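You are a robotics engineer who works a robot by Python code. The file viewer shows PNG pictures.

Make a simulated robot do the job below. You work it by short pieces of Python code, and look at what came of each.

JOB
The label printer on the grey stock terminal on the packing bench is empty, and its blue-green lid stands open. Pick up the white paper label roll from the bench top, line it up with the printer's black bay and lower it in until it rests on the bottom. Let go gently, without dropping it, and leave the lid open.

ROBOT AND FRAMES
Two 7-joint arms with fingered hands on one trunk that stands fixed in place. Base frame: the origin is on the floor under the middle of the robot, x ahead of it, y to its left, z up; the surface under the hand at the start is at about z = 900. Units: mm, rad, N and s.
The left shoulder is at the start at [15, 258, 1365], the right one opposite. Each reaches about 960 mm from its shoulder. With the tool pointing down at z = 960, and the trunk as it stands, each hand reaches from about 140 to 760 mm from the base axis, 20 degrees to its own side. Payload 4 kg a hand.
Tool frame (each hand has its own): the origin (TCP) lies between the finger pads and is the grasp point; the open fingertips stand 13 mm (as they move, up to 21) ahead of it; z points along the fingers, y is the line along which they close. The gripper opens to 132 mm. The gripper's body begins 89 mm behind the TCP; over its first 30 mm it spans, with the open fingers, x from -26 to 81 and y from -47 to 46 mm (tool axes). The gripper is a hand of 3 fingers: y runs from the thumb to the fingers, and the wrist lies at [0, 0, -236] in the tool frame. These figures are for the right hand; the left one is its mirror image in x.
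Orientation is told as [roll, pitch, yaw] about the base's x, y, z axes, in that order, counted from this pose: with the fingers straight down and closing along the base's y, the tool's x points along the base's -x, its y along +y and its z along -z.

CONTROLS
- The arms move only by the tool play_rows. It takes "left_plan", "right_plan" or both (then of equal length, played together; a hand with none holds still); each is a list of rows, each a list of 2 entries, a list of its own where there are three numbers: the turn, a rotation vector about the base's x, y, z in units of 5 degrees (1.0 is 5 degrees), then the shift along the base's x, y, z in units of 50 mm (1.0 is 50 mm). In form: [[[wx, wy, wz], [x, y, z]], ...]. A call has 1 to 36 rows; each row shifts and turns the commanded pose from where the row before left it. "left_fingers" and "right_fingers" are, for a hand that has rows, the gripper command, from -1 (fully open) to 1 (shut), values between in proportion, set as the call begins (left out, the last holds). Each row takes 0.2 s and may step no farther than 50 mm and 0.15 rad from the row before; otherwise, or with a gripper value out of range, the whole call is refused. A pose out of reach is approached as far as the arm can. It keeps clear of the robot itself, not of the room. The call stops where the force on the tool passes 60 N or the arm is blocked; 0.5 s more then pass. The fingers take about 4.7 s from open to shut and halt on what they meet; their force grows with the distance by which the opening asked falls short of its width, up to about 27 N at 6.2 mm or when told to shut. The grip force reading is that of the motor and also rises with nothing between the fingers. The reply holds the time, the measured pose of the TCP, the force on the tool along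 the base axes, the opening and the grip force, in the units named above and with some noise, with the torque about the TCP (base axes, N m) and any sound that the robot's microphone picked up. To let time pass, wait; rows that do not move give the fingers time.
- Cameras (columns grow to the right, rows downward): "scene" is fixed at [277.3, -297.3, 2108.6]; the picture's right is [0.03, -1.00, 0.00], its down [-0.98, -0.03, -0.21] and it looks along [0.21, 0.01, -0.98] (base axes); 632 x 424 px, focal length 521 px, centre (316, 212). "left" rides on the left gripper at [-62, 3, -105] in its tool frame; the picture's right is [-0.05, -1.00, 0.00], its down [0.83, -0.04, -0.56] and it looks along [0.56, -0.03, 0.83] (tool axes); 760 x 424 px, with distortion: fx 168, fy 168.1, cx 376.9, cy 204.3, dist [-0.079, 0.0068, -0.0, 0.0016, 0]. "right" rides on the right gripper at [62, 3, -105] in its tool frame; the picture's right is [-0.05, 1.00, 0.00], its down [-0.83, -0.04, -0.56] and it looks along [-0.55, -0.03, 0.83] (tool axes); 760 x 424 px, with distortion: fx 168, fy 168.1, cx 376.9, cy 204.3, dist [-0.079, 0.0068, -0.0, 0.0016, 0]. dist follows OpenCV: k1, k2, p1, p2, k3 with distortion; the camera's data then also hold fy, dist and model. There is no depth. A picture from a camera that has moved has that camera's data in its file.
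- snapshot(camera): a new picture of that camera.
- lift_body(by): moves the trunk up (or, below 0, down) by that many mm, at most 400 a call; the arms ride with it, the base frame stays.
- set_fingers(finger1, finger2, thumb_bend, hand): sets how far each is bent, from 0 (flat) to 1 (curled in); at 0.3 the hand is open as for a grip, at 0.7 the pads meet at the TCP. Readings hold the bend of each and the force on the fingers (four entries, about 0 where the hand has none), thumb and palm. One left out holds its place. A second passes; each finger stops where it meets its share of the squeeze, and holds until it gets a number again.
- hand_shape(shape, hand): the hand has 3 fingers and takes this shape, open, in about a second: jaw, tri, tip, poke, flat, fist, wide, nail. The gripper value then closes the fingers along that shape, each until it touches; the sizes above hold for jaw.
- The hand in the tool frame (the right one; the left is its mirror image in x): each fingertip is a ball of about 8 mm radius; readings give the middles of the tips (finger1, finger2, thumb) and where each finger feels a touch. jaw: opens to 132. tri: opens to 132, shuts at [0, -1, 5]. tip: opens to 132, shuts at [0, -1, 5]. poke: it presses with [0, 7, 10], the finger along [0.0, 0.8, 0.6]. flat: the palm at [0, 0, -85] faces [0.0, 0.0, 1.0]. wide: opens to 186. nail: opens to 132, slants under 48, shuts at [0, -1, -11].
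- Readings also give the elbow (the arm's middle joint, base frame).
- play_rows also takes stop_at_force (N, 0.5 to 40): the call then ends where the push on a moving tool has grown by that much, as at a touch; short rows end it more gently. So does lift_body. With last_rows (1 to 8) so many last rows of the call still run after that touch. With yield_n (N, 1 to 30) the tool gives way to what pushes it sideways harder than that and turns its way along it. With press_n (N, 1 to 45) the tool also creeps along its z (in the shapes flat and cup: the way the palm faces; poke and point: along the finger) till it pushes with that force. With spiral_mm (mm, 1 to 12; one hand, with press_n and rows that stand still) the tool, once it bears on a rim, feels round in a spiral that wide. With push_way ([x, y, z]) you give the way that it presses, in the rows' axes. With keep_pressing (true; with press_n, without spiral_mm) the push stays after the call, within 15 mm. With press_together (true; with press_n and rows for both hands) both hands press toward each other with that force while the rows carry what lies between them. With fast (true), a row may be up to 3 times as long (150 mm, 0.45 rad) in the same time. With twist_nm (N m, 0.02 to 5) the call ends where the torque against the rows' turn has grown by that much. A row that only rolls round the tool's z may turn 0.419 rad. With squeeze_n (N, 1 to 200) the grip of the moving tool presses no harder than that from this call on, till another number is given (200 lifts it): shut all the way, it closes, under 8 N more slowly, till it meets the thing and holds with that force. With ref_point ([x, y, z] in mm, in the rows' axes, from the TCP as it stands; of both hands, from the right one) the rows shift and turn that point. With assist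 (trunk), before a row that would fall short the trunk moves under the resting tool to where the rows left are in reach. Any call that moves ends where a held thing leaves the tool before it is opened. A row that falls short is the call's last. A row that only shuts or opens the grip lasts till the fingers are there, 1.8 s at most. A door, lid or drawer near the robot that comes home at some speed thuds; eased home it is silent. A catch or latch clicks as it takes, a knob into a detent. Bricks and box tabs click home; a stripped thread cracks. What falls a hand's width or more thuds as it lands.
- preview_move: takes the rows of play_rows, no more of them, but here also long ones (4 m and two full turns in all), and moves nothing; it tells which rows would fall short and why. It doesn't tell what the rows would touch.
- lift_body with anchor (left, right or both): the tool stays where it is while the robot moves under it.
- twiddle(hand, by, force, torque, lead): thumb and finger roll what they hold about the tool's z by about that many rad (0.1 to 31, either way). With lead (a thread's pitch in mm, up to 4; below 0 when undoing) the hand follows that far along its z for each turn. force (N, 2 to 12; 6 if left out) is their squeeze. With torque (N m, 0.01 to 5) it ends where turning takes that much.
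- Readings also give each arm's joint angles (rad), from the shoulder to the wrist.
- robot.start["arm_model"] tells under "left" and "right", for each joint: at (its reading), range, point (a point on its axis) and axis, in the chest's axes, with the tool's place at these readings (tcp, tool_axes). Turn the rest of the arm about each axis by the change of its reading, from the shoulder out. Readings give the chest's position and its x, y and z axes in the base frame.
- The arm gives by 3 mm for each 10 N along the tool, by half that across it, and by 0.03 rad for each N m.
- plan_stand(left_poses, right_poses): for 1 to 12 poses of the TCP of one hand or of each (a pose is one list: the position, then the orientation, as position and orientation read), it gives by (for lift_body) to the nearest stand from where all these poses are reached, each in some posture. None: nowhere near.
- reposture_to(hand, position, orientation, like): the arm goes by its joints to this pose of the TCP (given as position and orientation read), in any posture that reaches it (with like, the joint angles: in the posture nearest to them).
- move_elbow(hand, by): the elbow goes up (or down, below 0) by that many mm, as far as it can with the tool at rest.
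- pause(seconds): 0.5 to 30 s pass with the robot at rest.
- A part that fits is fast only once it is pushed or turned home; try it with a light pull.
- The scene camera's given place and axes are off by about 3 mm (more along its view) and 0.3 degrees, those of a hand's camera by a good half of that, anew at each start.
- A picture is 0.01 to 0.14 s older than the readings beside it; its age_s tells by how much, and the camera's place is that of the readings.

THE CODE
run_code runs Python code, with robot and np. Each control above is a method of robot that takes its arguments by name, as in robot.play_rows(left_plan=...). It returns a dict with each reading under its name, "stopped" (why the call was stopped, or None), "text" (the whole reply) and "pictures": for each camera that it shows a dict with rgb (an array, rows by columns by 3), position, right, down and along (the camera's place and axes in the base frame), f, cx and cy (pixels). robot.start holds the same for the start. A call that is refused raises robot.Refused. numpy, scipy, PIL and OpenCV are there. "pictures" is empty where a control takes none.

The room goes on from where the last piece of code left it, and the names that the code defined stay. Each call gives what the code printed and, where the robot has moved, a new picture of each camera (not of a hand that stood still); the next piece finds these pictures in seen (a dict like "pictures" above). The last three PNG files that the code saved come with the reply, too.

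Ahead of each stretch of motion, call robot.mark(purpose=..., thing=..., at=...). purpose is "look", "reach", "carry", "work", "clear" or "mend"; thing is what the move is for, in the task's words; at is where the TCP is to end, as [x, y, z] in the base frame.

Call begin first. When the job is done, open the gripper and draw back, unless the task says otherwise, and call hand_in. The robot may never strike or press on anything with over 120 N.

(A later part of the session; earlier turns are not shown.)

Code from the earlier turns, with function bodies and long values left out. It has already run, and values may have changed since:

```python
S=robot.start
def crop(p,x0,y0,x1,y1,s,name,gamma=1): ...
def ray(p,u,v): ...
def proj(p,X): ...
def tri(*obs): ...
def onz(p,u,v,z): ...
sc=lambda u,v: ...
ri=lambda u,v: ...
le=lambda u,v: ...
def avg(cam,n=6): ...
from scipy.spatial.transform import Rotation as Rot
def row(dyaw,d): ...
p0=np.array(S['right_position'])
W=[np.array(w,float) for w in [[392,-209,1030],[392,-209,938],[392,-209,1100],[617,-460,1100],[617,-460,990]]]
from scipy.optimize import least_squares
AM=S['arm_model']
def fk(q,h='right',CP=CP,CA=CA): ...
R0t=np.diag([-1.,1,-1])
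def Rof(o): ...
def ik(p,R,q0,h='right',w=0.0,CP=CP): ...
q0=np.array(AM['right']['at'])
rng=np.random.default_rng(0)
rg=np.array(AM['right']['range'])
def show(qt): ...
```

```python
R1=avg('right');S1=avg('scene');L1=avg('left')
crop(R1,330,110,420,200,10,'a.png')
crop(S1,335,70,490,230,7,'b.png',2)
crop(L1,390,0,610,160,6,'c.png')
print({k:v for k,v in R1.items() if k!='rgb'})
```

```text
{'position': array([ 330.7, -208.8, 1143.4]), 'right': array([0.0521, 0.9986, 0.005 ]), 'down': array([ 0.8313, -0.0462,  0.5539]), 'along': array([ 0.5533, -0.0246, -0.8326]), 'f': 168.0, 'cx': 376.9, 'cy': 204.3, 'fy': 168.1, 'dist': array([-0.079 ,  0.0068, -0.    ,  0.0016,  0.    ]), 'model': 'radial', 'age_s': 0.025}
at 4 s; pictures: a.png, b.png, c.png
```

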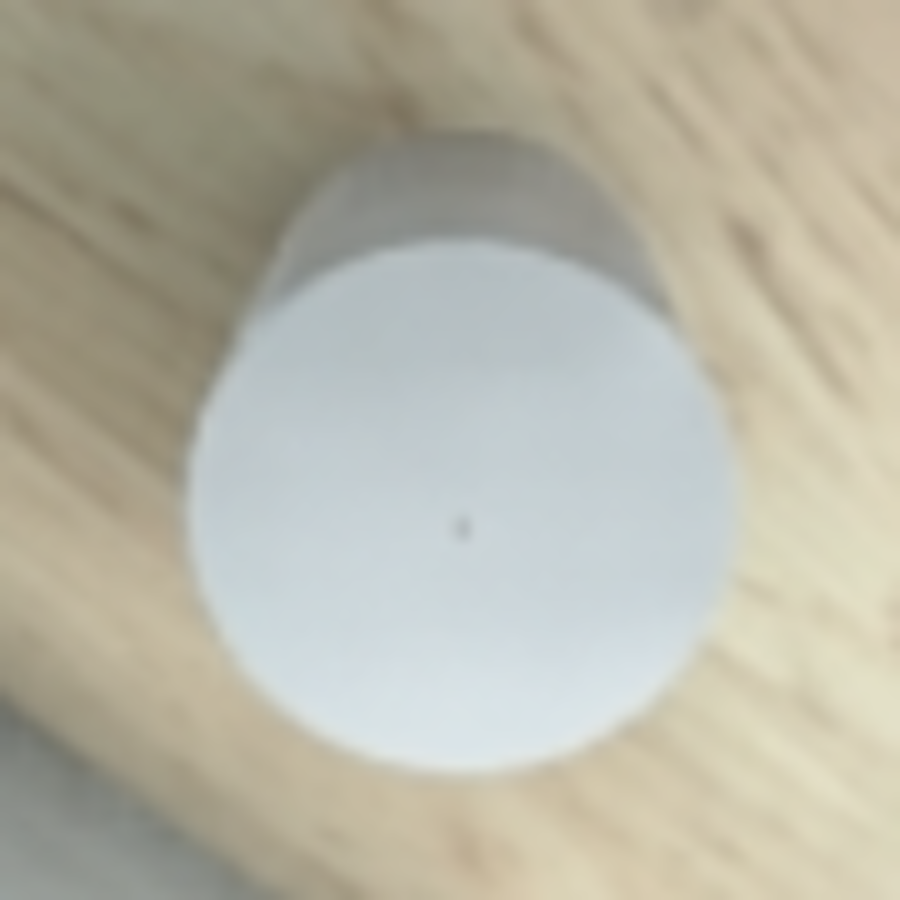

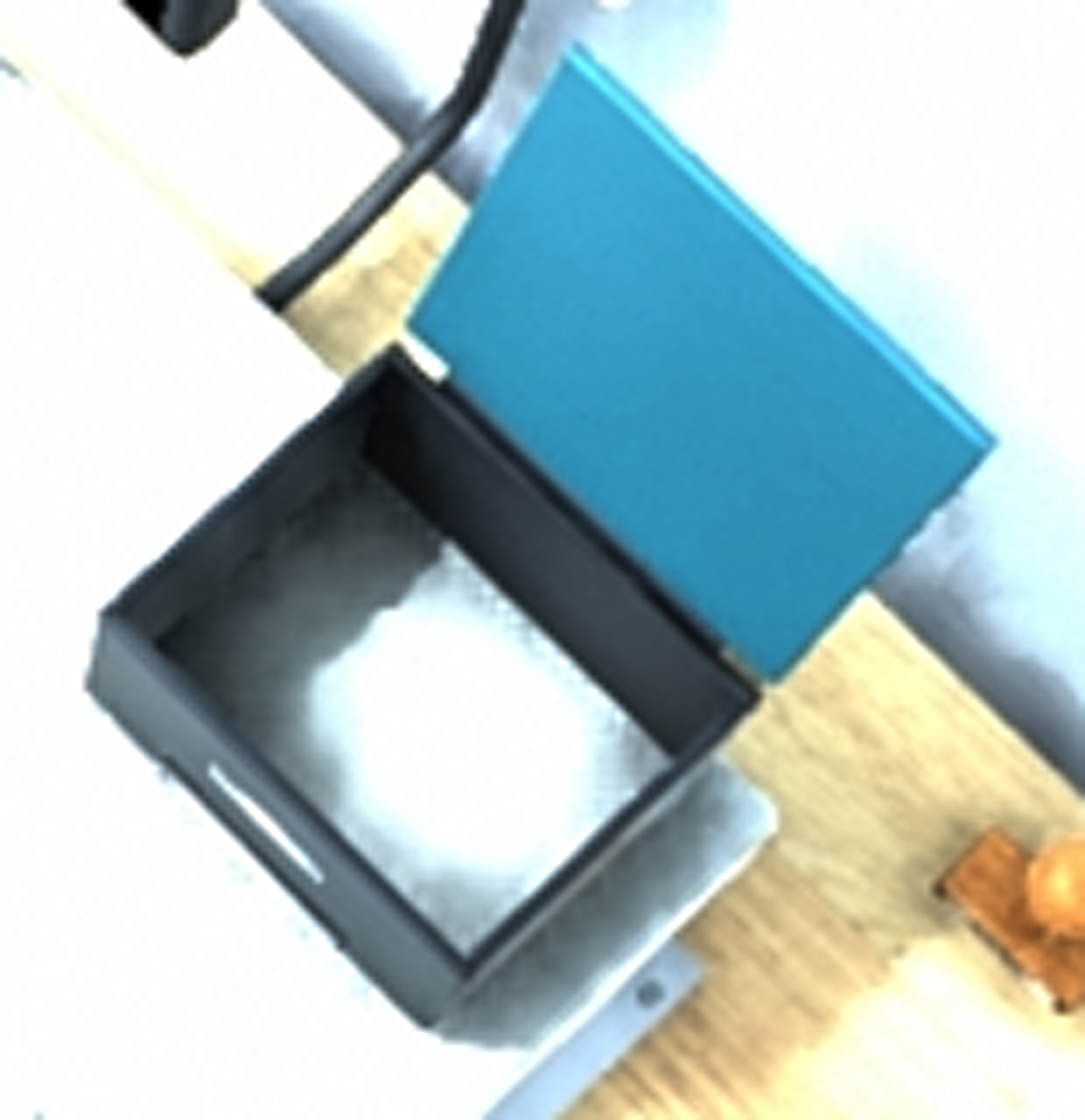

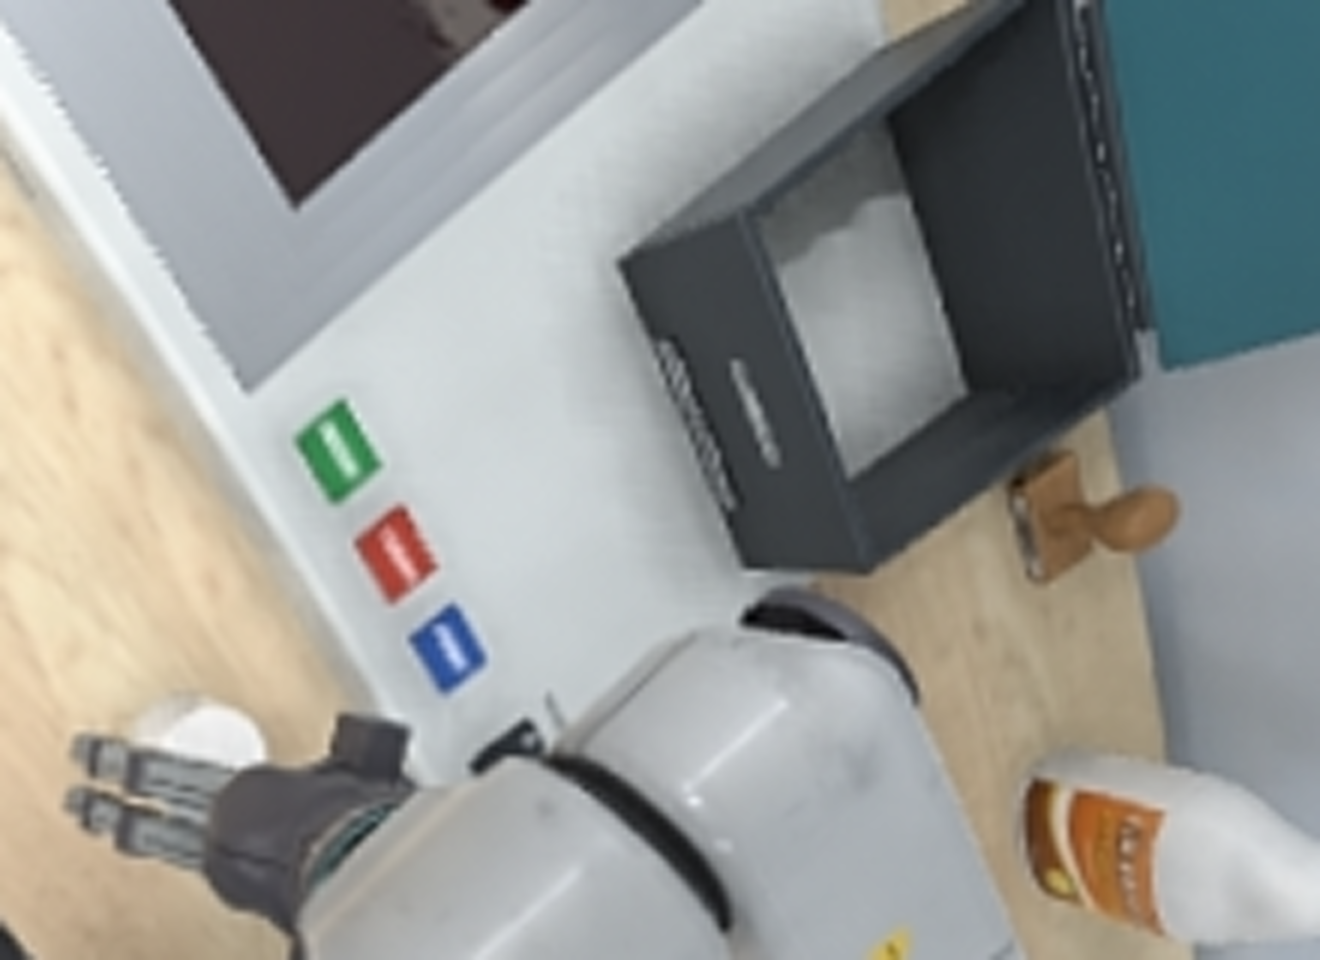

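```python
r1=lambda u,v:(R1,330+(u+.5)/10-.5,110+(v+.5)/10-.5)
s1=lambda u,v:(S1,335+(u+.5)/7-.5,70+(v+.5)/7-.5)
print('roll top',tri(r1(462,527),ri(759,246),le(209,765)),tri(r1(462,527),ri(759,246)),tri(r1(462,527),le(209,765)))
for z in [955,960]:
    print(z,[onz(*r1(*q),z).round(1) for q in [(462,527),(187,505),(739,505),(462,238),(462,775)]])
for z in [895,900,905]: print('bottom near edge',onz(*r1(465,128),z).round(1))
print('green',tri((R1,359,248),ri(665,491),le(336,452)),'red',tri((R1,329,231),ri(609,433),le(395,555)))
print('pad',tri((R1,219,111),ri(375,135),le(494,885)))
zt=1032
for nm,C in [('scene',[s1(101,610),s1(466,980),s1(763,695),s1(394,343)]),('right',[ri(499,678),ri(308,518),ri(182,660),ri(362,802)]),('left',[le(745,212),le(868,572),le(1139,378)])]:
    Q=np.array([onz(*c,zt) for c in C]);print(nm,Q.round(1),(Q[0]+Q[2])/2,np.linalg.norm(Q[0]-Q[1]),np.linalg.norm(Q[2]-Q[1]),np.degrees(np.arctan2(*(Q[0]-Q[1])[[1,0]])))
W=[np.array(w,float) for w in [[392,-209,1040],[391,-208,938],[391,-208,1100],[615,-460,1100],[615,-460,985]]]
rows=[row(0,W[1]-W[0]),row(0,W[2]-W[1]),row(-0.785,W[3]-W[2]),row(0,W[4]-W[3])]
print(robot.preview_move(right_plan=rows)['text'])
```

```text
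roll top (array([ 392.7, -210.2,  963.2]), [2.8, 4.7, 3.2]) (array([ 388.2, -213. ,  977.2]), [1.4, 1.4]) (array([ 395.6, -211.5,  958.1]), [1.3, 1.3])
955 [array([ 397.4, -212.7,  955. ]), array([ 392.9, -244.2,  955. ]), array([ 396.4, -180.6,  955. ]), array([ 365.4, -210.9,  955. ]), array([ 429.7, -214.5,  955. ])]
960 [array([ 395.6, -212.6,  960. ]), array([ 391.2, -243.3,  960. ]), array([ 394.6, -181.4,  960. ]), array([ 364.5, -210.9,  960. ]), array([ 427.1, -214.3,  960. ])]
bottom near edge [ 362.1 -210.4  895. ]
bottom near edge [ 361.4 -210.4  900. ]
bottom near edge [ 360.8 -210.3  905. ]
green (array([ 536.1, -246.2,  956.5]), [2.2, 4.5, 3.6]) red (array([ 496.7, -286.1,  957.1]), [2.5, 3.6, 3.5])
pad (array([ 326.9, -425.2,  896.4]), [2.1, 3.3, 3.8])
scene [[ 637.3 -359.5 1032. ]
 [ 522.8 -471.4 1032. ]
 [ 615.1 -563.7 1032. ]
 [ 727.7 -450.6 1032. ]] [ 626.18662866 -461.6043073  1032.        ] 160.0902628355683 130.52702913299086 44.34525523460114
right [[ 622.9 -361.2 1032. ]
 [ 514.7 -473.9 1032. ]
 [ 599.8 -558.8 1032. ]
 [ 711.5 -451.3 1032. ]] [ 611.35854171 -459.96546626 1032.        ] 156.23526808983925 120.2809487188607 46.161688428614525
left [[ 630.3 -363.3 1032. ]
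 [ 515.7 -473.7 1032. ]
 [ 605.8 -566.3 1032. ]] [ 618.05400112 -464.78260138 1032.        ] 159.1698864063043 129.1868631173226 43.90665003125358
every row is in reach
right fingertips at the last pose, as now bent (base frame): [[659.0, -399.0, 980.0], [676.0, -416.0, 980.0], [562.0, -513.0, 981.0]]
at 4 s; pictures: scene
```

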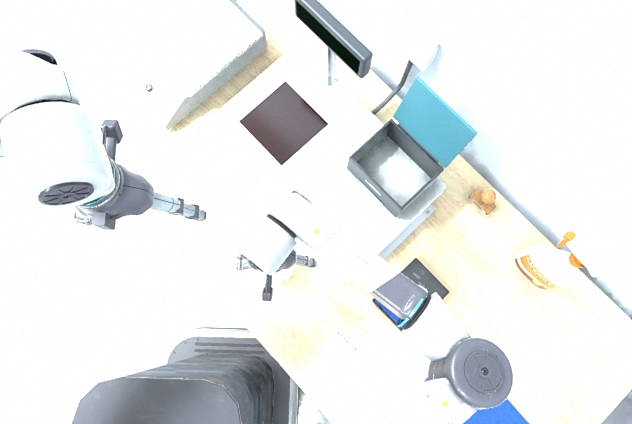

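```python
def ease(n):
    t=np.linspace(0,1,n+1);return 3*t**2-2*t**3
def line(d,n,dyaw=0):
    return [row(dyaw*s,np.array(d,float)*s) for s in np.diff(ease(n))]
def g(w): return 1-2*w/132
def rep(r):
    print('stopped',r['stopped'])
    print('\n'.join(l for l in r['text'].split('\n') if not l.startswith(('left_','chest','trunk'))))
G=np.array([396,-212,941.])
robot.mark(purpose="reach",thing="white paper label roll",at=list(G))
r=robot.play_rows(right_plan=line(G-[392,-209,1040],8),right_fingers=g(88))
rep(r)
```

```text
stopped None
time: 6.4
right_position: [395.0, -212.1, 939.8]
right_orientation: [0.003, 0.001, 0.001]
right_force: [-0.4, -1.1, 0.4]
right_ft_torque: [-0.04, -0.03, 0.0]
right_width: 86.3
right_grasp_force: 0.0
right_shape: jaw
right_bend: [0.44, 0.44, 0.44]
right_finger forces: [0.1, 0.0, 0.1, 0.0, 0.1, 0.1]
right_fingertips: [[11.8, 50.7, 6.1], [-12.2, 51.4, 6.0], [0.0, -52.9, 4.3]]
right_joint angles: [0.939, 0.972, -1.288, 1.897, -1.99, 1.435, 2.471]
right_elbow: [193.5, -522.0, 1240.4]
right joints allow a turn about the tool's z of: [0.524, -5.585]
at 6 s; pictures: scene, right
```

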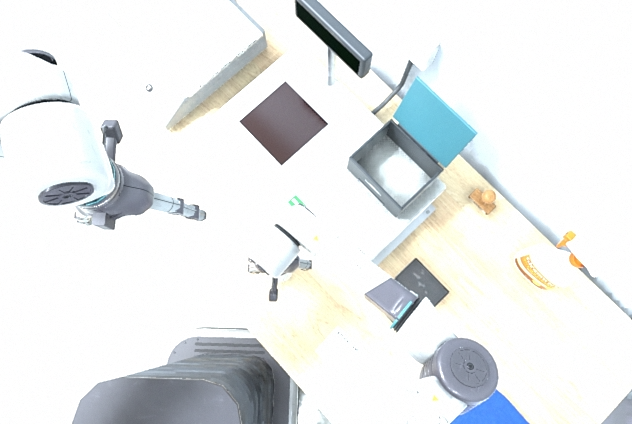

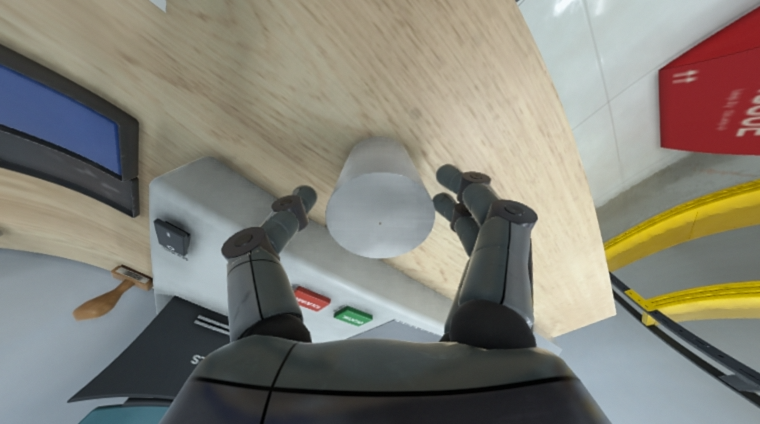

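```python
R2=avg('right',4)
crop(R2,210,110,560,300,4,'a.png')
print(tri((R2,380,223),r1(462,527)))
for z in [955,960,965]: print([onz(R2,u,v,z).round(1) for u,v in [(380,223),(326,215),(435,215),(380,172),(380,258)]])
print(onz(R2,378,136,900))
Rt=Rof(r['right_orientation']);tips=np.array(r['right_position'])+np.array(r['right_fingertips'])@Rt.T
print(proj(R2,tips))
```

```text
(array([ 389.3, -211.8,  977.8]), [0.4, 0.4])
[array([ 408.4, -211.7,  955. ]), array([ 399.6, -247.5,  955. ]), array([ 403.5, -174.6,  955. ]), array([ 371.1, -210.2,  955. ]), array([ 445.4, -213.2,  955. ])]
[array([ 404.2, -211.6,  960. ]), array([ 395.9, -245.4,  960. ]), array([ 399.6, -176.6,  960. ]), array([ 369. , -210.3,  960. ]), array([ 439.1, -213. ,  960. ])]
[array([ 400. , -211.6,  965. ]), array([ 392.2, -243.3,  965. ]), array([ 395.7, -178.7,  965. ]), array([ 366.9, -210.3,  965. ]), array([ 432.9, -212.9,  965. ])]
[ 362.4215663  -210.46673685  900.        ]
[[448.66886415 173.32654174]
 [444.15690497 201.68771716]
 [308.62410499 195.34622079]]
at 6 s; pictures: a.png
```

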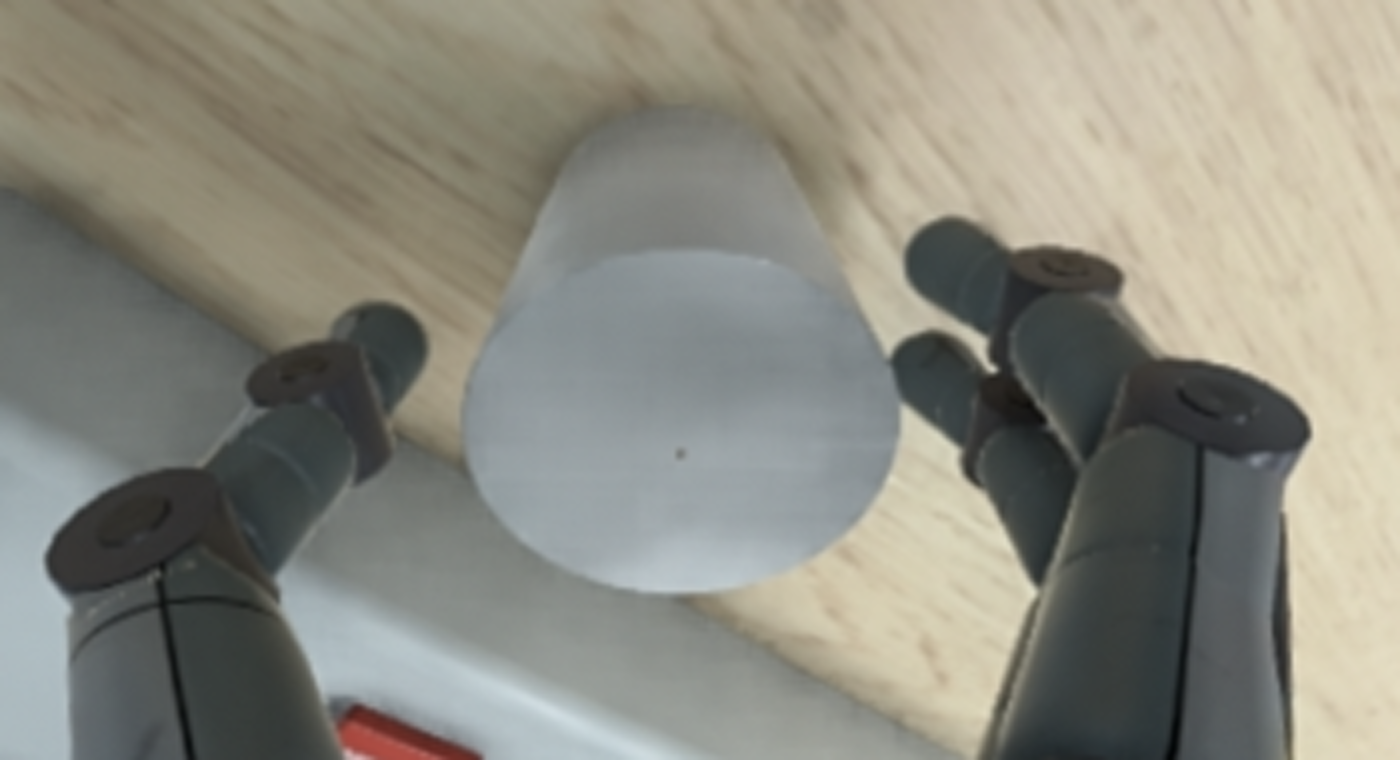

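```python
r2=lambda u,v:(R2,210+(u+.5)/4-.5,110+(v+.5)/4-.5)
def ontoolx(ob,x,r):
    Rt=Rof(r['right_orientation']);o,d=ray(*ob);o=Rt.T@(o-np.array(r['right_position']));d=Rt.T@d
    return (o+d*(x-o[0])/d[0]).round(1)
for nm,uv,x in [('f1 pip',(1212,402),22),('f1 pip outer',(1310,425),22),('f1 dip',(1064,267),21),('f1 dip outer',(1123,278),21),('th pip',(135,520),11),('th pip outer',(46,560),11),('th dip',(303,372),10),('th dip outer',(247,388),10)]:
    print(nm,ontoolx(r2(*uv),x,r))
# cylinder fit from the two close views
E1=[r1(*q) for q in [(187,505),(739,505),(462,238),(462,775)]]
E2=[r2(*q) for q in [(463,420),(900,420),(682,249),(680,595)]]
def f(x):
    return [np.linalg.norm(onz(*e,x[2])[:2]-x[:2])-x[3] for e in E1+E2]
s=least_squares(f,[391,-212,975,29]);print(s.x,s.fun.round(1))
print('pad corner',tri((R1,219,111),(R2,139,122),ri(375,135)),'green',tri((R1,359,248),(R2,353,317),ri(665,491)))
print('bay FR top',tri((R1,186,283),(R2,67,400),ri(308,518)),'FR bottom',tri((R1,225,240),(R2,174,296),ri(316,476)))
```

```text
f1 pip [ 22.   53.3 -53.3]
f1 pip outer [ 22.   60.4 -57.6]
f1 dip [ 21.   55.1 -19.7]
f1 dip outer [ 21.   61.4 -23.8]
th pip [ 11.  -61.6 -52.8]
th pip outer [ 11.  -68.7 -58.9]
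th dip [ 10.  -56.1 -20.9]
th dip outer [ 10.  -63.3 -24.6]
[ 389.88037626 -211.7950024   977.03056526   28.21442581] [ 0.4 -0.3  0.4  0.1 -0.6  0.1 -0.1  0. ]
pad corner (array([ 326.4, -424.8,  900.8]), [0.8, 2.1, 2.7]) green (array([ 529.6, -247. ,  964.8]), [0.8, 1.5, 2.1])
bay FR top (array([ 512. , -473.1, 1040.2]), [1.1, 1.1, 0.3]) FR bottom (array([ 510.5, -470.5,  960.2]), [0.8, 1.1, 0.3])
at 6 s; pictures: none, as the robot has not moved
```

```python
G=np.array([390.5,-212,941.])
robot.mark(purpose="reach",thing="white paper label roll",at=list(G))
r=robot.play_rows(right_plan=[row(0,[-3,0,0]),row(0,[-2,0,0])]+[row(0,[0,0,0])]*7,right_fingers=1,squeeze_n=15)
rep(r)
```

```text
stopped None
time: 8.7
right_position: [390.1, -211.7, 940.8]
right_orientation: [0.003, 0.001, 0.001]
right_force: [-0.2, -0.2, -0.4]
right_mean force: [0.02, -0.05, 0.04]
right_ft_torque: [0.03, -0.03, 0.01]
right_width: 50.7
right_grasp_force: 15.0
right_shape: jaw
right_bend: [0.56, 0.55, 0.54]
right_finger forces: [6.6, 5.9, 0.1, 0.0, 12.6, 0.1]
right_fingertips: [[12.1, 31.7, 4.9], [-12.8, 32.1, 5.2], [-0.6, -35.2, 3.9]]
right_touch: [[10.0, 26.9, 4.6], [-9.2, 26.9, 4.7], [-0.6, -28.6, 4.1]]
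right_joint angles: [0.937, 0.981, -1.288, 1.915, -1.991, 1.435, 2.482]
right_elbow: [191.8, -523.2, 1243.6]
right joints allow a turn about the tool's z of: [0.524, -5.585]
at 9 s; pictures: scene, right
```

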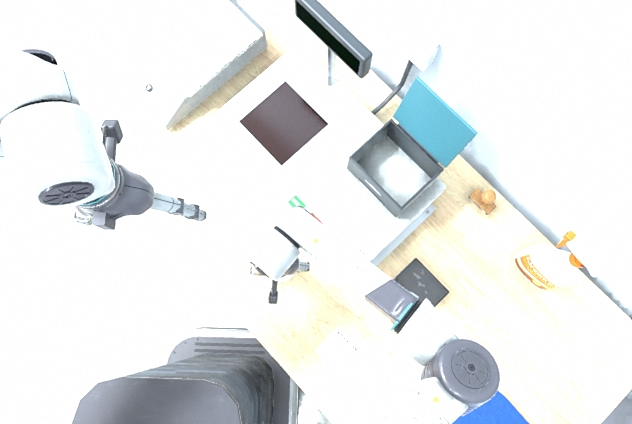

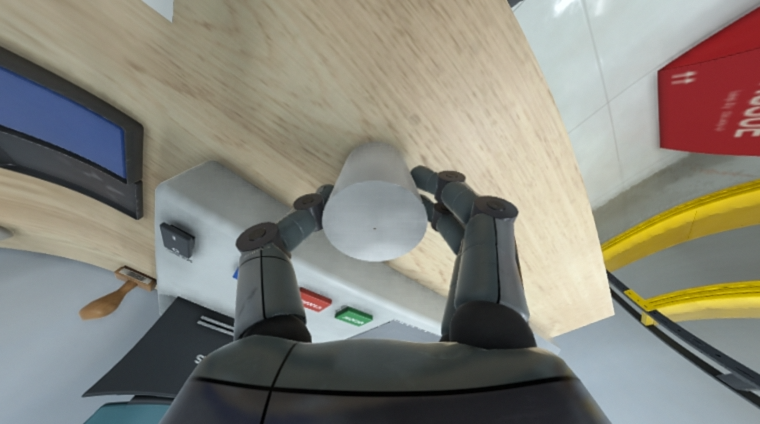

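```python
B=np.array([611,-461,1110.])
C=np.array([G,G+[0,0,150],[450,-278,1135],B])
n=20;t=ease(n)[:,None]
pts=(1-t)**3*C[0]+3*(1-t)**2*t*C[1]+3*(1-t)*t**2*C[2]+t**3*C[3]
fr=np.linalg.norm(pts[:,:2]-G[:2],axis=1)/np.linalg.norm(B[:2]-G[:2])
rows=[row(-0.785*a,d) for a,d in zip(np.diff(fr),np.diff(pts,axis=0))]
print(pts.round())
pv=robot.preview_move(right_plan=rows)['text'];print(pv)
if 'every row is in reach' in pv:
    robot.mark(purpose="carry",thing="white paper label roll to the printer's bay",at=list(B))
    r=robot.play_rows(right_plan=rows)
    rep(r)
```

```text
[[ 390. -212.  941.]
 [ 391. -212.  944.]
 [ 391. -212.  953.]
 [ 391. -213.  967.]
 [ 392. -214.  984.]
 [ 395. -217. 1004.]
 [ 399. -222. 1024.]
 [ 406. -229. 1043.]
 [ 414. -239. 1062.]
 [ 426. -252. 1078.]
 [ 440. -268. 1091.]
 [ 457. -287. 1102.]
 [ 477. -309. 1109.]
 [ 498. -333. 1114.]
 [ 520. -358. 1116.]
 [ 543. -384. 1117.]
 [ 564. -408. 1116.]
 [ 583. -429. 1114.]
 [ 598. -446. 1112.]
 [ 608. -457. 1111.]
 [ 611. -461. 1110.]]
every row is in reach
right fingertips at the last pose, as now bent (base frame): [[626.0, -430.0, 1105.0], [643.0, -447.0, 1105.0], [587.0, -486.0, 1106.0]]
stopped None
time: 13.2
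right_position: [611.7, -460.6, 1110.3]
right_orientation: [-0.001, -0.002, -0.788]
right_force: [-0.2, -0.5, -1.4]
right_ft_torque: [-0.01, 0.01, 0.01]
right_width: 49.8
right_grasp_force: 14.6
right_shape: jaw
right_bend: [0.55, 0.55, 0.54]
right_finger forces: [7.2, 6.5, 0.1, 0.0, 13.7, 0.0]
right_fingertips: [[12.0, 32.7, 6.1], [-12.8, 32.1, 5.2], [-0.6, -35.2, 3.9]]
right_touch: [[9.7, 27.4, 5.0], [-8.8, 26.8, 5.4], [-0.4, -28.6, 4.0]]
right_joint angles: [1.288, 0.913, -1.07, 1.028, -1.869, 1.693, 2.407]
right_elbow: [238.2, -509.5, 1311.0]
right joints allow a turn about the tool's z of: [0.524, -5.411]
at 13 s; pictures: scene, right
```

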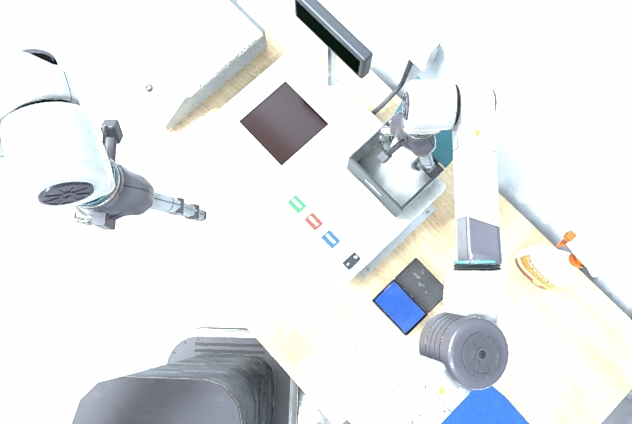

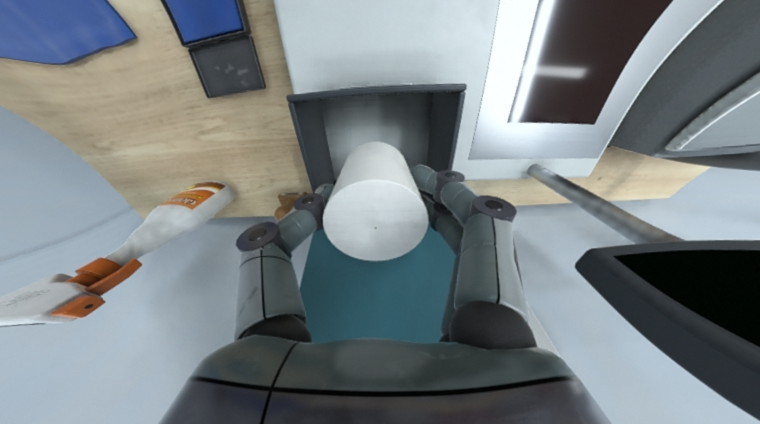

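```python
R3=avg('right',4);L3=avg('left',3)
crop(R3,270,70,490,240,6,'a.png');crop(L3,430,0,700,140,5,'b.png')
print(tri((R3,287.5,96),(R2,67,400),(R1,186,283)), tri((R3,466,84),ri(499,678)))
a=onz(R3,287.5,96,1040);b=onz(R3,466,84,1040)
u=(b-a)/np.linalg.norm(b-a);v=np.array([u[1],-u[0],0])
print(a,b,np.linalg.norm(b-a),np.degrees(np.arctan2(u[1],u[0])))
p=np.array(r['right_position'])
print('TCP along',(p-(a+b)/2)@u,'behind front',(p-(a+b)/2)@v)
print('depth',(onz(*ri(182,660),1040)-onz(*ri(308,518),1040))@v,(onz(*ri(362,802),1040)-onz(*ri(499,678),1040))@v,(onz(*s1(394,343),1040)-onz(*s1(101,610),1040))@v)
```

```text
(array([ 509.5, -469. , 1040.9]), [0.3, 0.5, 0.7]) (array([ 616.8, -361.4, 1049.3]), [3.1, 3.1])
[ 509.45532625 -469.19011463 1040.        ] [ 621.84646013 -355.75360142 1040.        ] 159.6859715319052 45.265226142519175
TCP along -1.7783483540103084 behind front 66.58585258526261
depth 118.59874499929019 124.64493021822604 127.41514386703986
at 13 s; pictures: a.png, b.png
```

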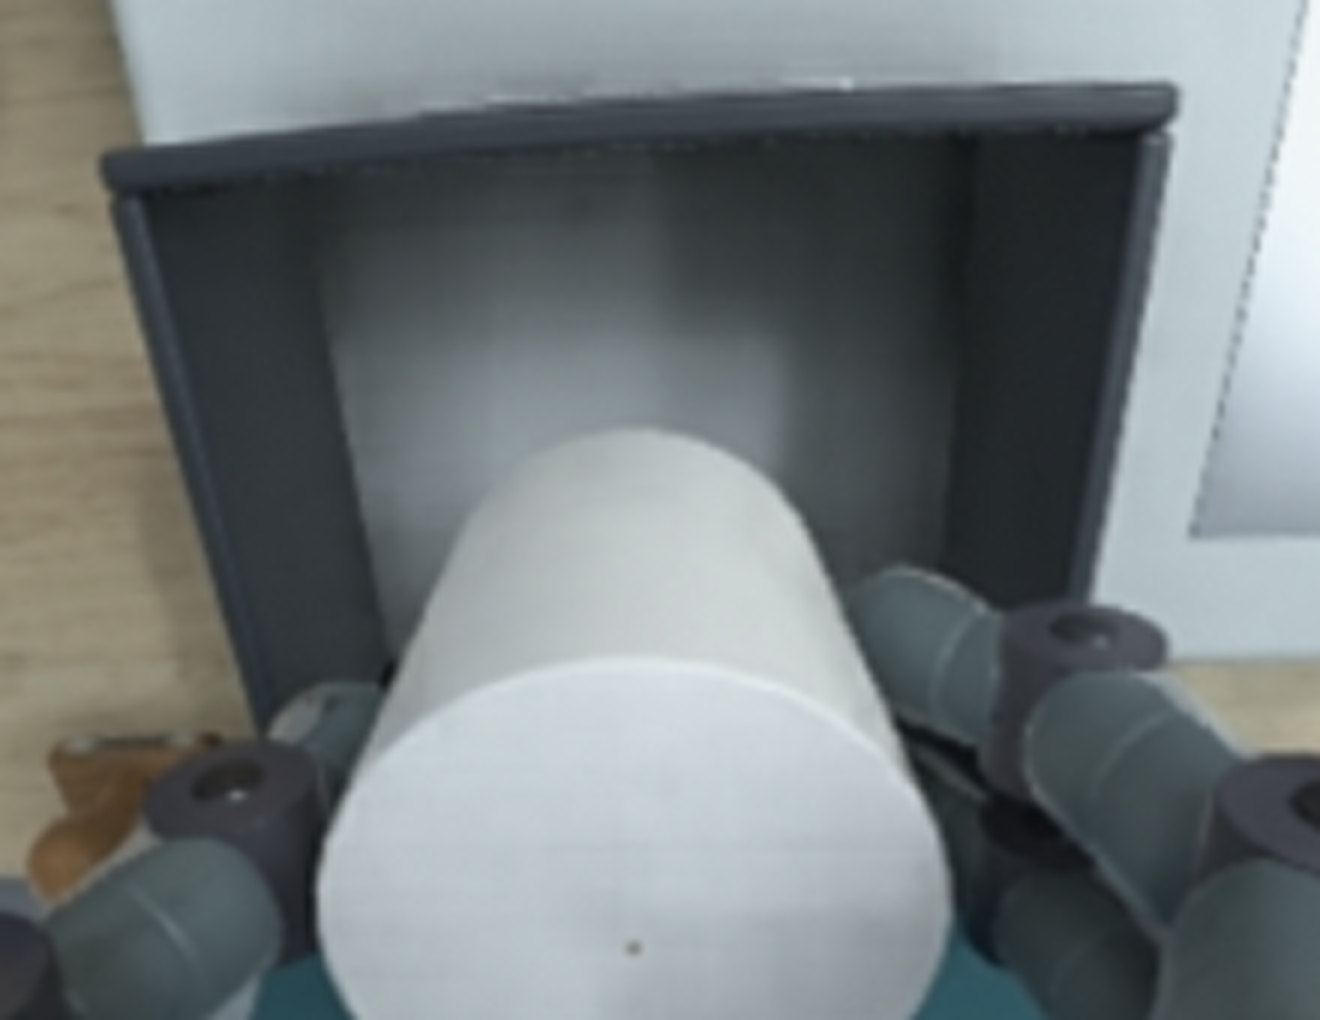

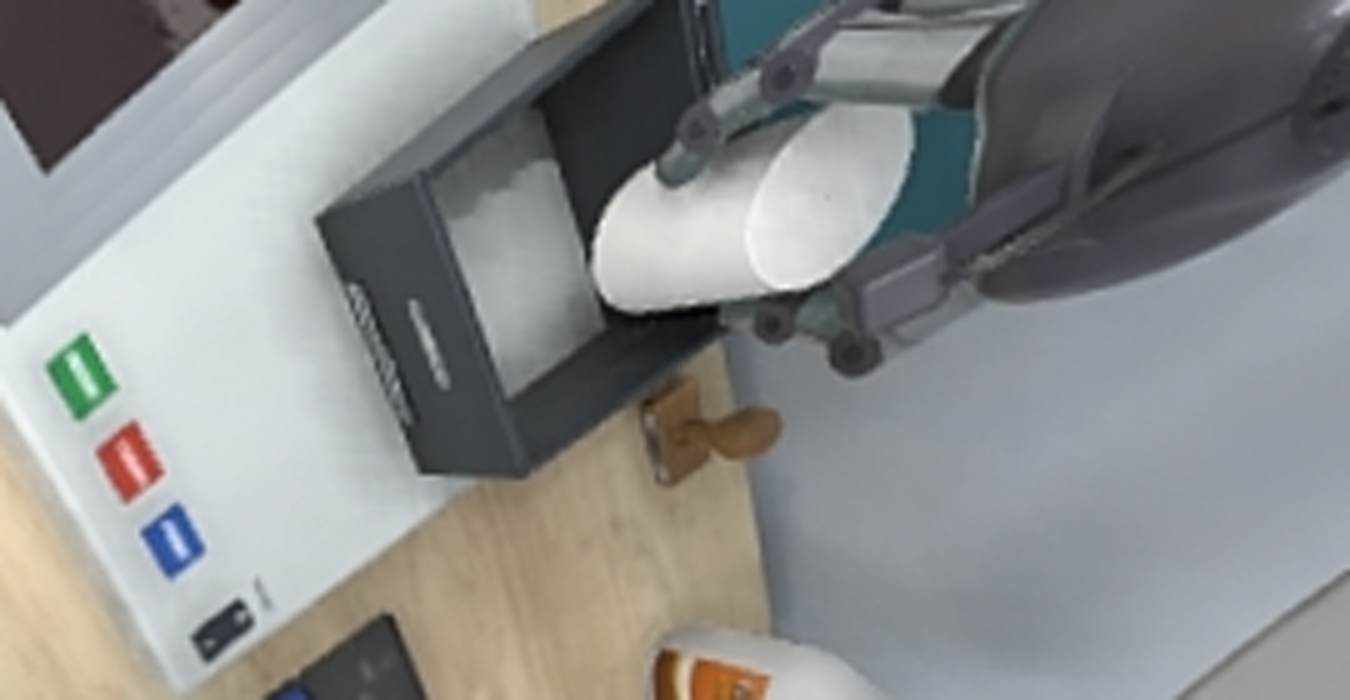

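```python
robot.mark(purpose="carry",thing="white paper label roll down onto the bottom of the bay",at=[612,-456,1001])
r=robot.play_rows(right_plan=line([0.5,4.5,-95],8))
rep(r)
if r['stopped'] is None and np.linalg.norm(np.array(r['right_force'])-[0,0,-1.4])<3:
    r=robot.play_rows(right_plan=[row(0,[0,0,-3])]*3+[row(0,[0,0,-1.5])]*11,stop_at_force=2.5)
    rep(r)
```

```text
stopped None
time: 15.7
right_position: [612.6, -456.9, 1012.9]
right_orientation: [-0.003, -0.002, -0.788]
right_force: [1.0, -0.1, -1.7]
right_ft_torque: [-0.03, 0.03, 0.0]
right_width: 49.8
right_grasp_force: 14.8
right_shape: jaw
right_bend: [0.55, 0.55, 0.54]
right_finger forces: [7.2, 6.5, 0.0, 0.0, 13.6, 0.0]
right_fingertips: [[12.0, 32.7, 6.1], [-12.8, 32.1, 5.2], [-0.6, -35.2, 3.9]]
right_touch: [[10.7, 27.5, 4.5], [-9.0, 27.0, 4.6], [-0.1, -27.8, 4.3]]
right_joint angles: [1.154, 0.878, -1.091, 0.976, -1.878, 1.527, 2.396]
right_elbow: [237.1, -501.5, 1276.6]
right joints allow a turn about the tool's z of: [0.524, -5.411]
stopped stopped in row 10 (right hand): the force on the tool changed by as much as was asked; the commanded pose now lies on the row's line, as far along as the tool got
time: 18.2
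right_position: [611.9, -456.9, 1000.3]
right_orientation: [-0.001, -0.002, -0.788]
right_force: [-0.3, -0.7, -0.7]
right_ft_torque: [0.01, -0.03, 0.0]
right_width: 49.8
right_grasp_force: 14.9
right_shape: jaw
right_bend: [0.56, 0.55, 0.54]
right_finger forces: [7.3, 6.7, 0.0, 0.0, 14.0, 0.1]
right_fingertips: [[12.0, 32.7, 6.1], [-12.8, 32.1, 5.2], [-0.6, -35.2, 3.9]]
right_touch: [[10.1, 27.8, 4.6], [-9.4, 27.1, 4.6], [0.5, -28.1, 3.5]]
right_joint angles: [1.136, 0.871, -1.093, 0.96, -1.88, 1.503, 2.389]
right_elbow: [237.7, -496.6, 1274.7]
right joints allow a turn about the tool's z of: [0.524, -5.236]
stopped in row 10 (right hand): the force on the tool changed by as much as was asked; the commanded pose now lies on the row's line, as far along as the tool got
at 18 s; pictures: scene, right
```

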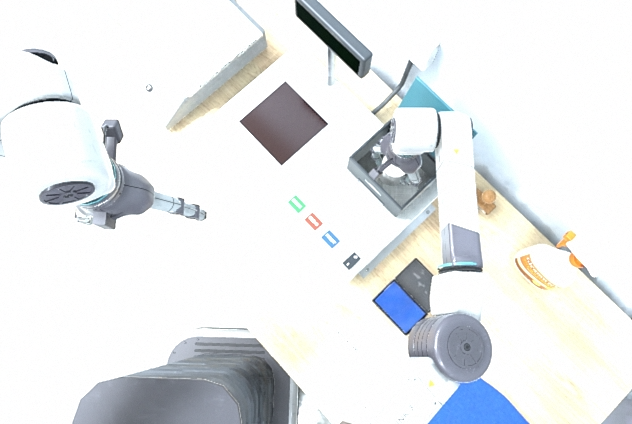

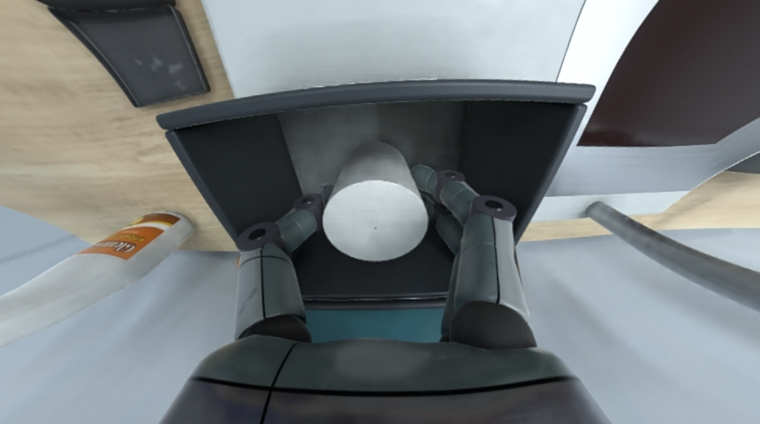

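```python
robot.mark(purpose="clear",thing="white paper label roll in the bay",at=[570,-415,1170])
r=robot.play_rows(right_plan=[row(0,[0,0,0])]*4,right_fingers=g(76))
rep(r)
if r['right_width']>68 and max(r['right_finger forces'])<0.8:
    C=np.array([[0,0,0],[0,0,100],[0,0,150],[-42,42,170.]])
    t=ease(12)[:,None]
    pts=(1-t)**3*C[0]+3*(1-t)**2*t*C[1]+3*(1-t)*t**2*C[2]+t**3*C[3]
    r=robot.play_rows(right_plan=[row(0,d) for d in np.diff(pts,axis=0)])
    rep(r)
    crop(avg('left',2),430,0,700,140,5,'a.png');crop(avg('scene',2),335,70,490,230,6,'b.png',2)
```

```text
stopped None
time: 20.1
right_position: [611.7, -456.8, 1000.5]
right_orientation: [-0.003, -0.002, -0.788]
right_force: [0.4, -0.1, 0.9]
right_mean force: [-0.02, -0.16, -0.29]
right_ft_torque: [0.02, -0.02, 0.01]
right_width: 75.2
right_grasp_force: 0.1
right_shape: jaw
right_bend: [0.47, 0.47, 0.48]
right_finger forces: [0.0, 0.1, 0.0, 0.1, 0.0, 0.1]
right_fingertips: [[11.4, 45.9, 6.2], [-11.3, 45.3, 4.6], [-0.3, -46.8, 3.9]]
right_joint angles: [1.136, 0.869, -1.094, 0.96, -1.88, 1.503, 2.389]
right_elbow: [237.7, -496.6, 1274.7]
right joints allow a turn about the tool's z of: [0.524, -5.236]
stopped None
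time: 22.8
right_position: [570.7, -413.9, 1169.9]
right_orientation: [-0.003, -0.004, -0.788]
right_force: [0.2, -0.6, -0.5]
right_ft_torque: [0.04, 0.01, 0.03]
right_width: 75.3
right_grasp_force: 0.2
right_shape: jaw
right_bend: [0.47, 0.47, 0.48]
right_finger forces: [0.1, 0.0, 0.1, 0.0, 0.1, 0.1]
right_fingertips: [[11.4, 45.9, 6.2], [-12.0, 46.1, 5.3], [-0.3, -46.8, 3.9]]
right_joint angles: [1.312, 0.991, -1.03, 1.293, -1.813, 1.82, 2.588]
right_elbow: [221.7, -526.3, 1323.7]
right joints allow a turn about the tool's z of: [0.349, -5.585]
at 23 s; pictures: scene, right, a.png, b.png
```

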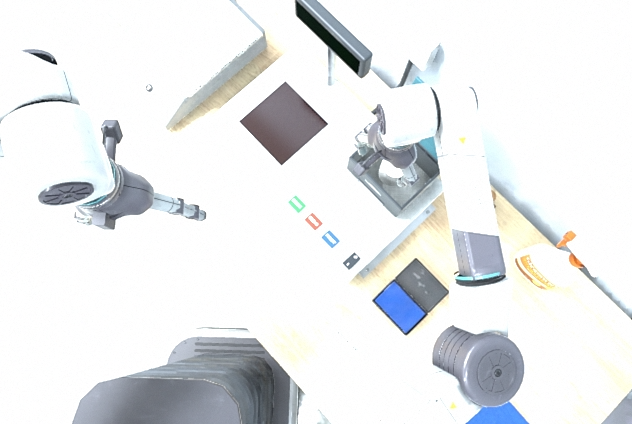

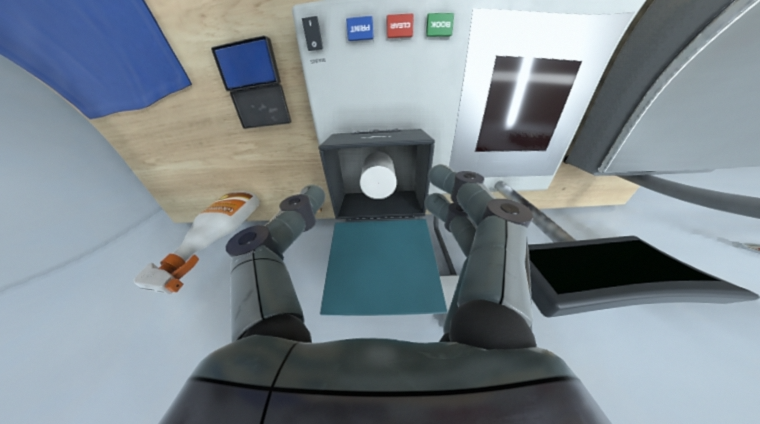

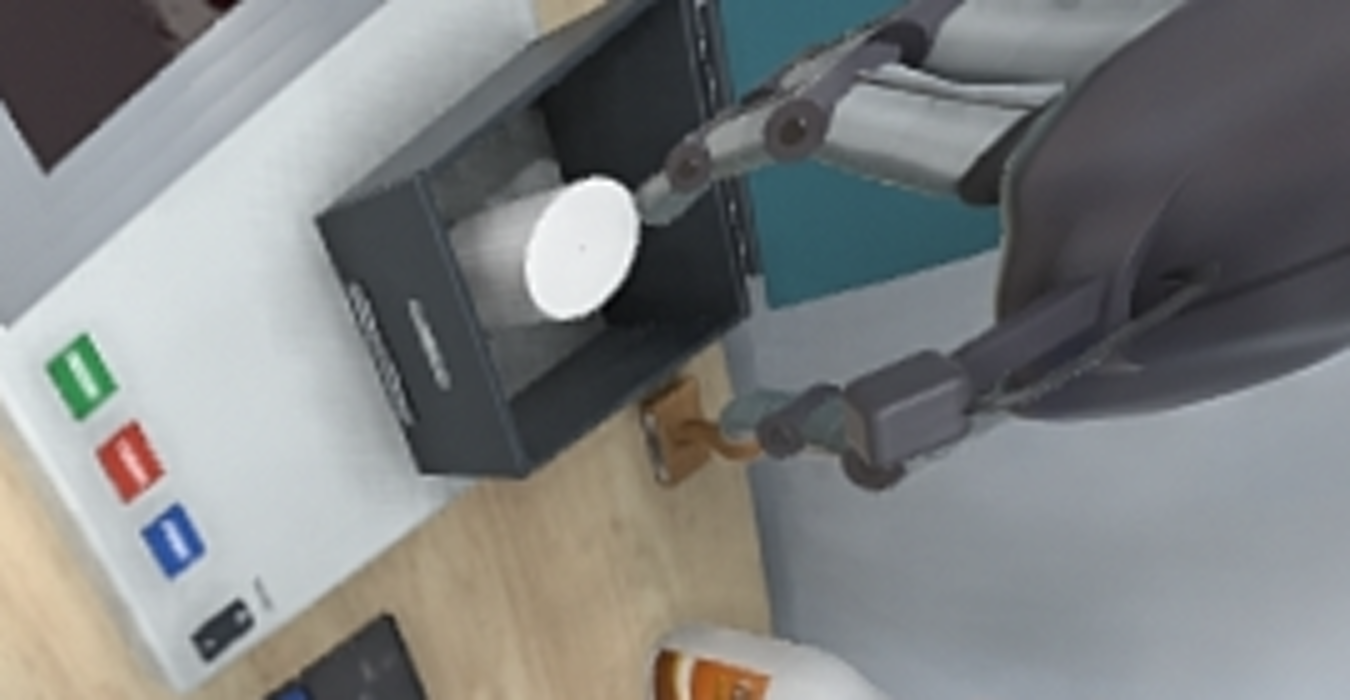

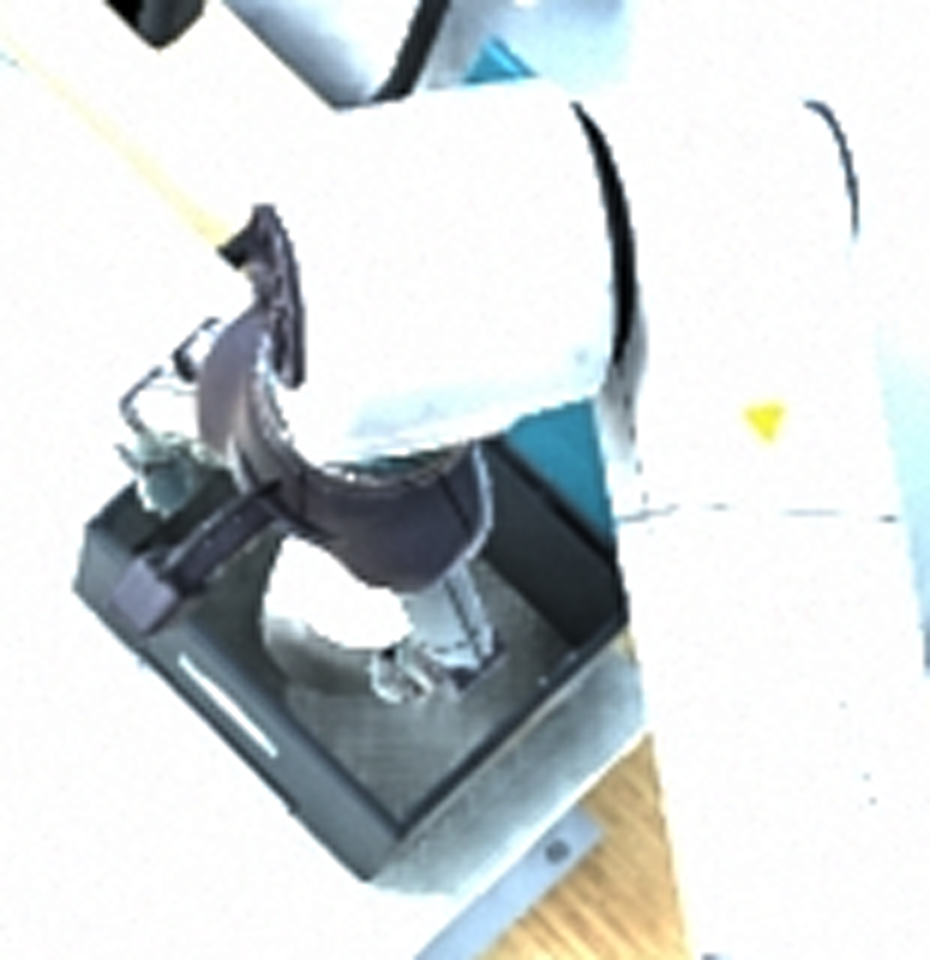

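Request:
hand_in()

```text
Handed in.
```

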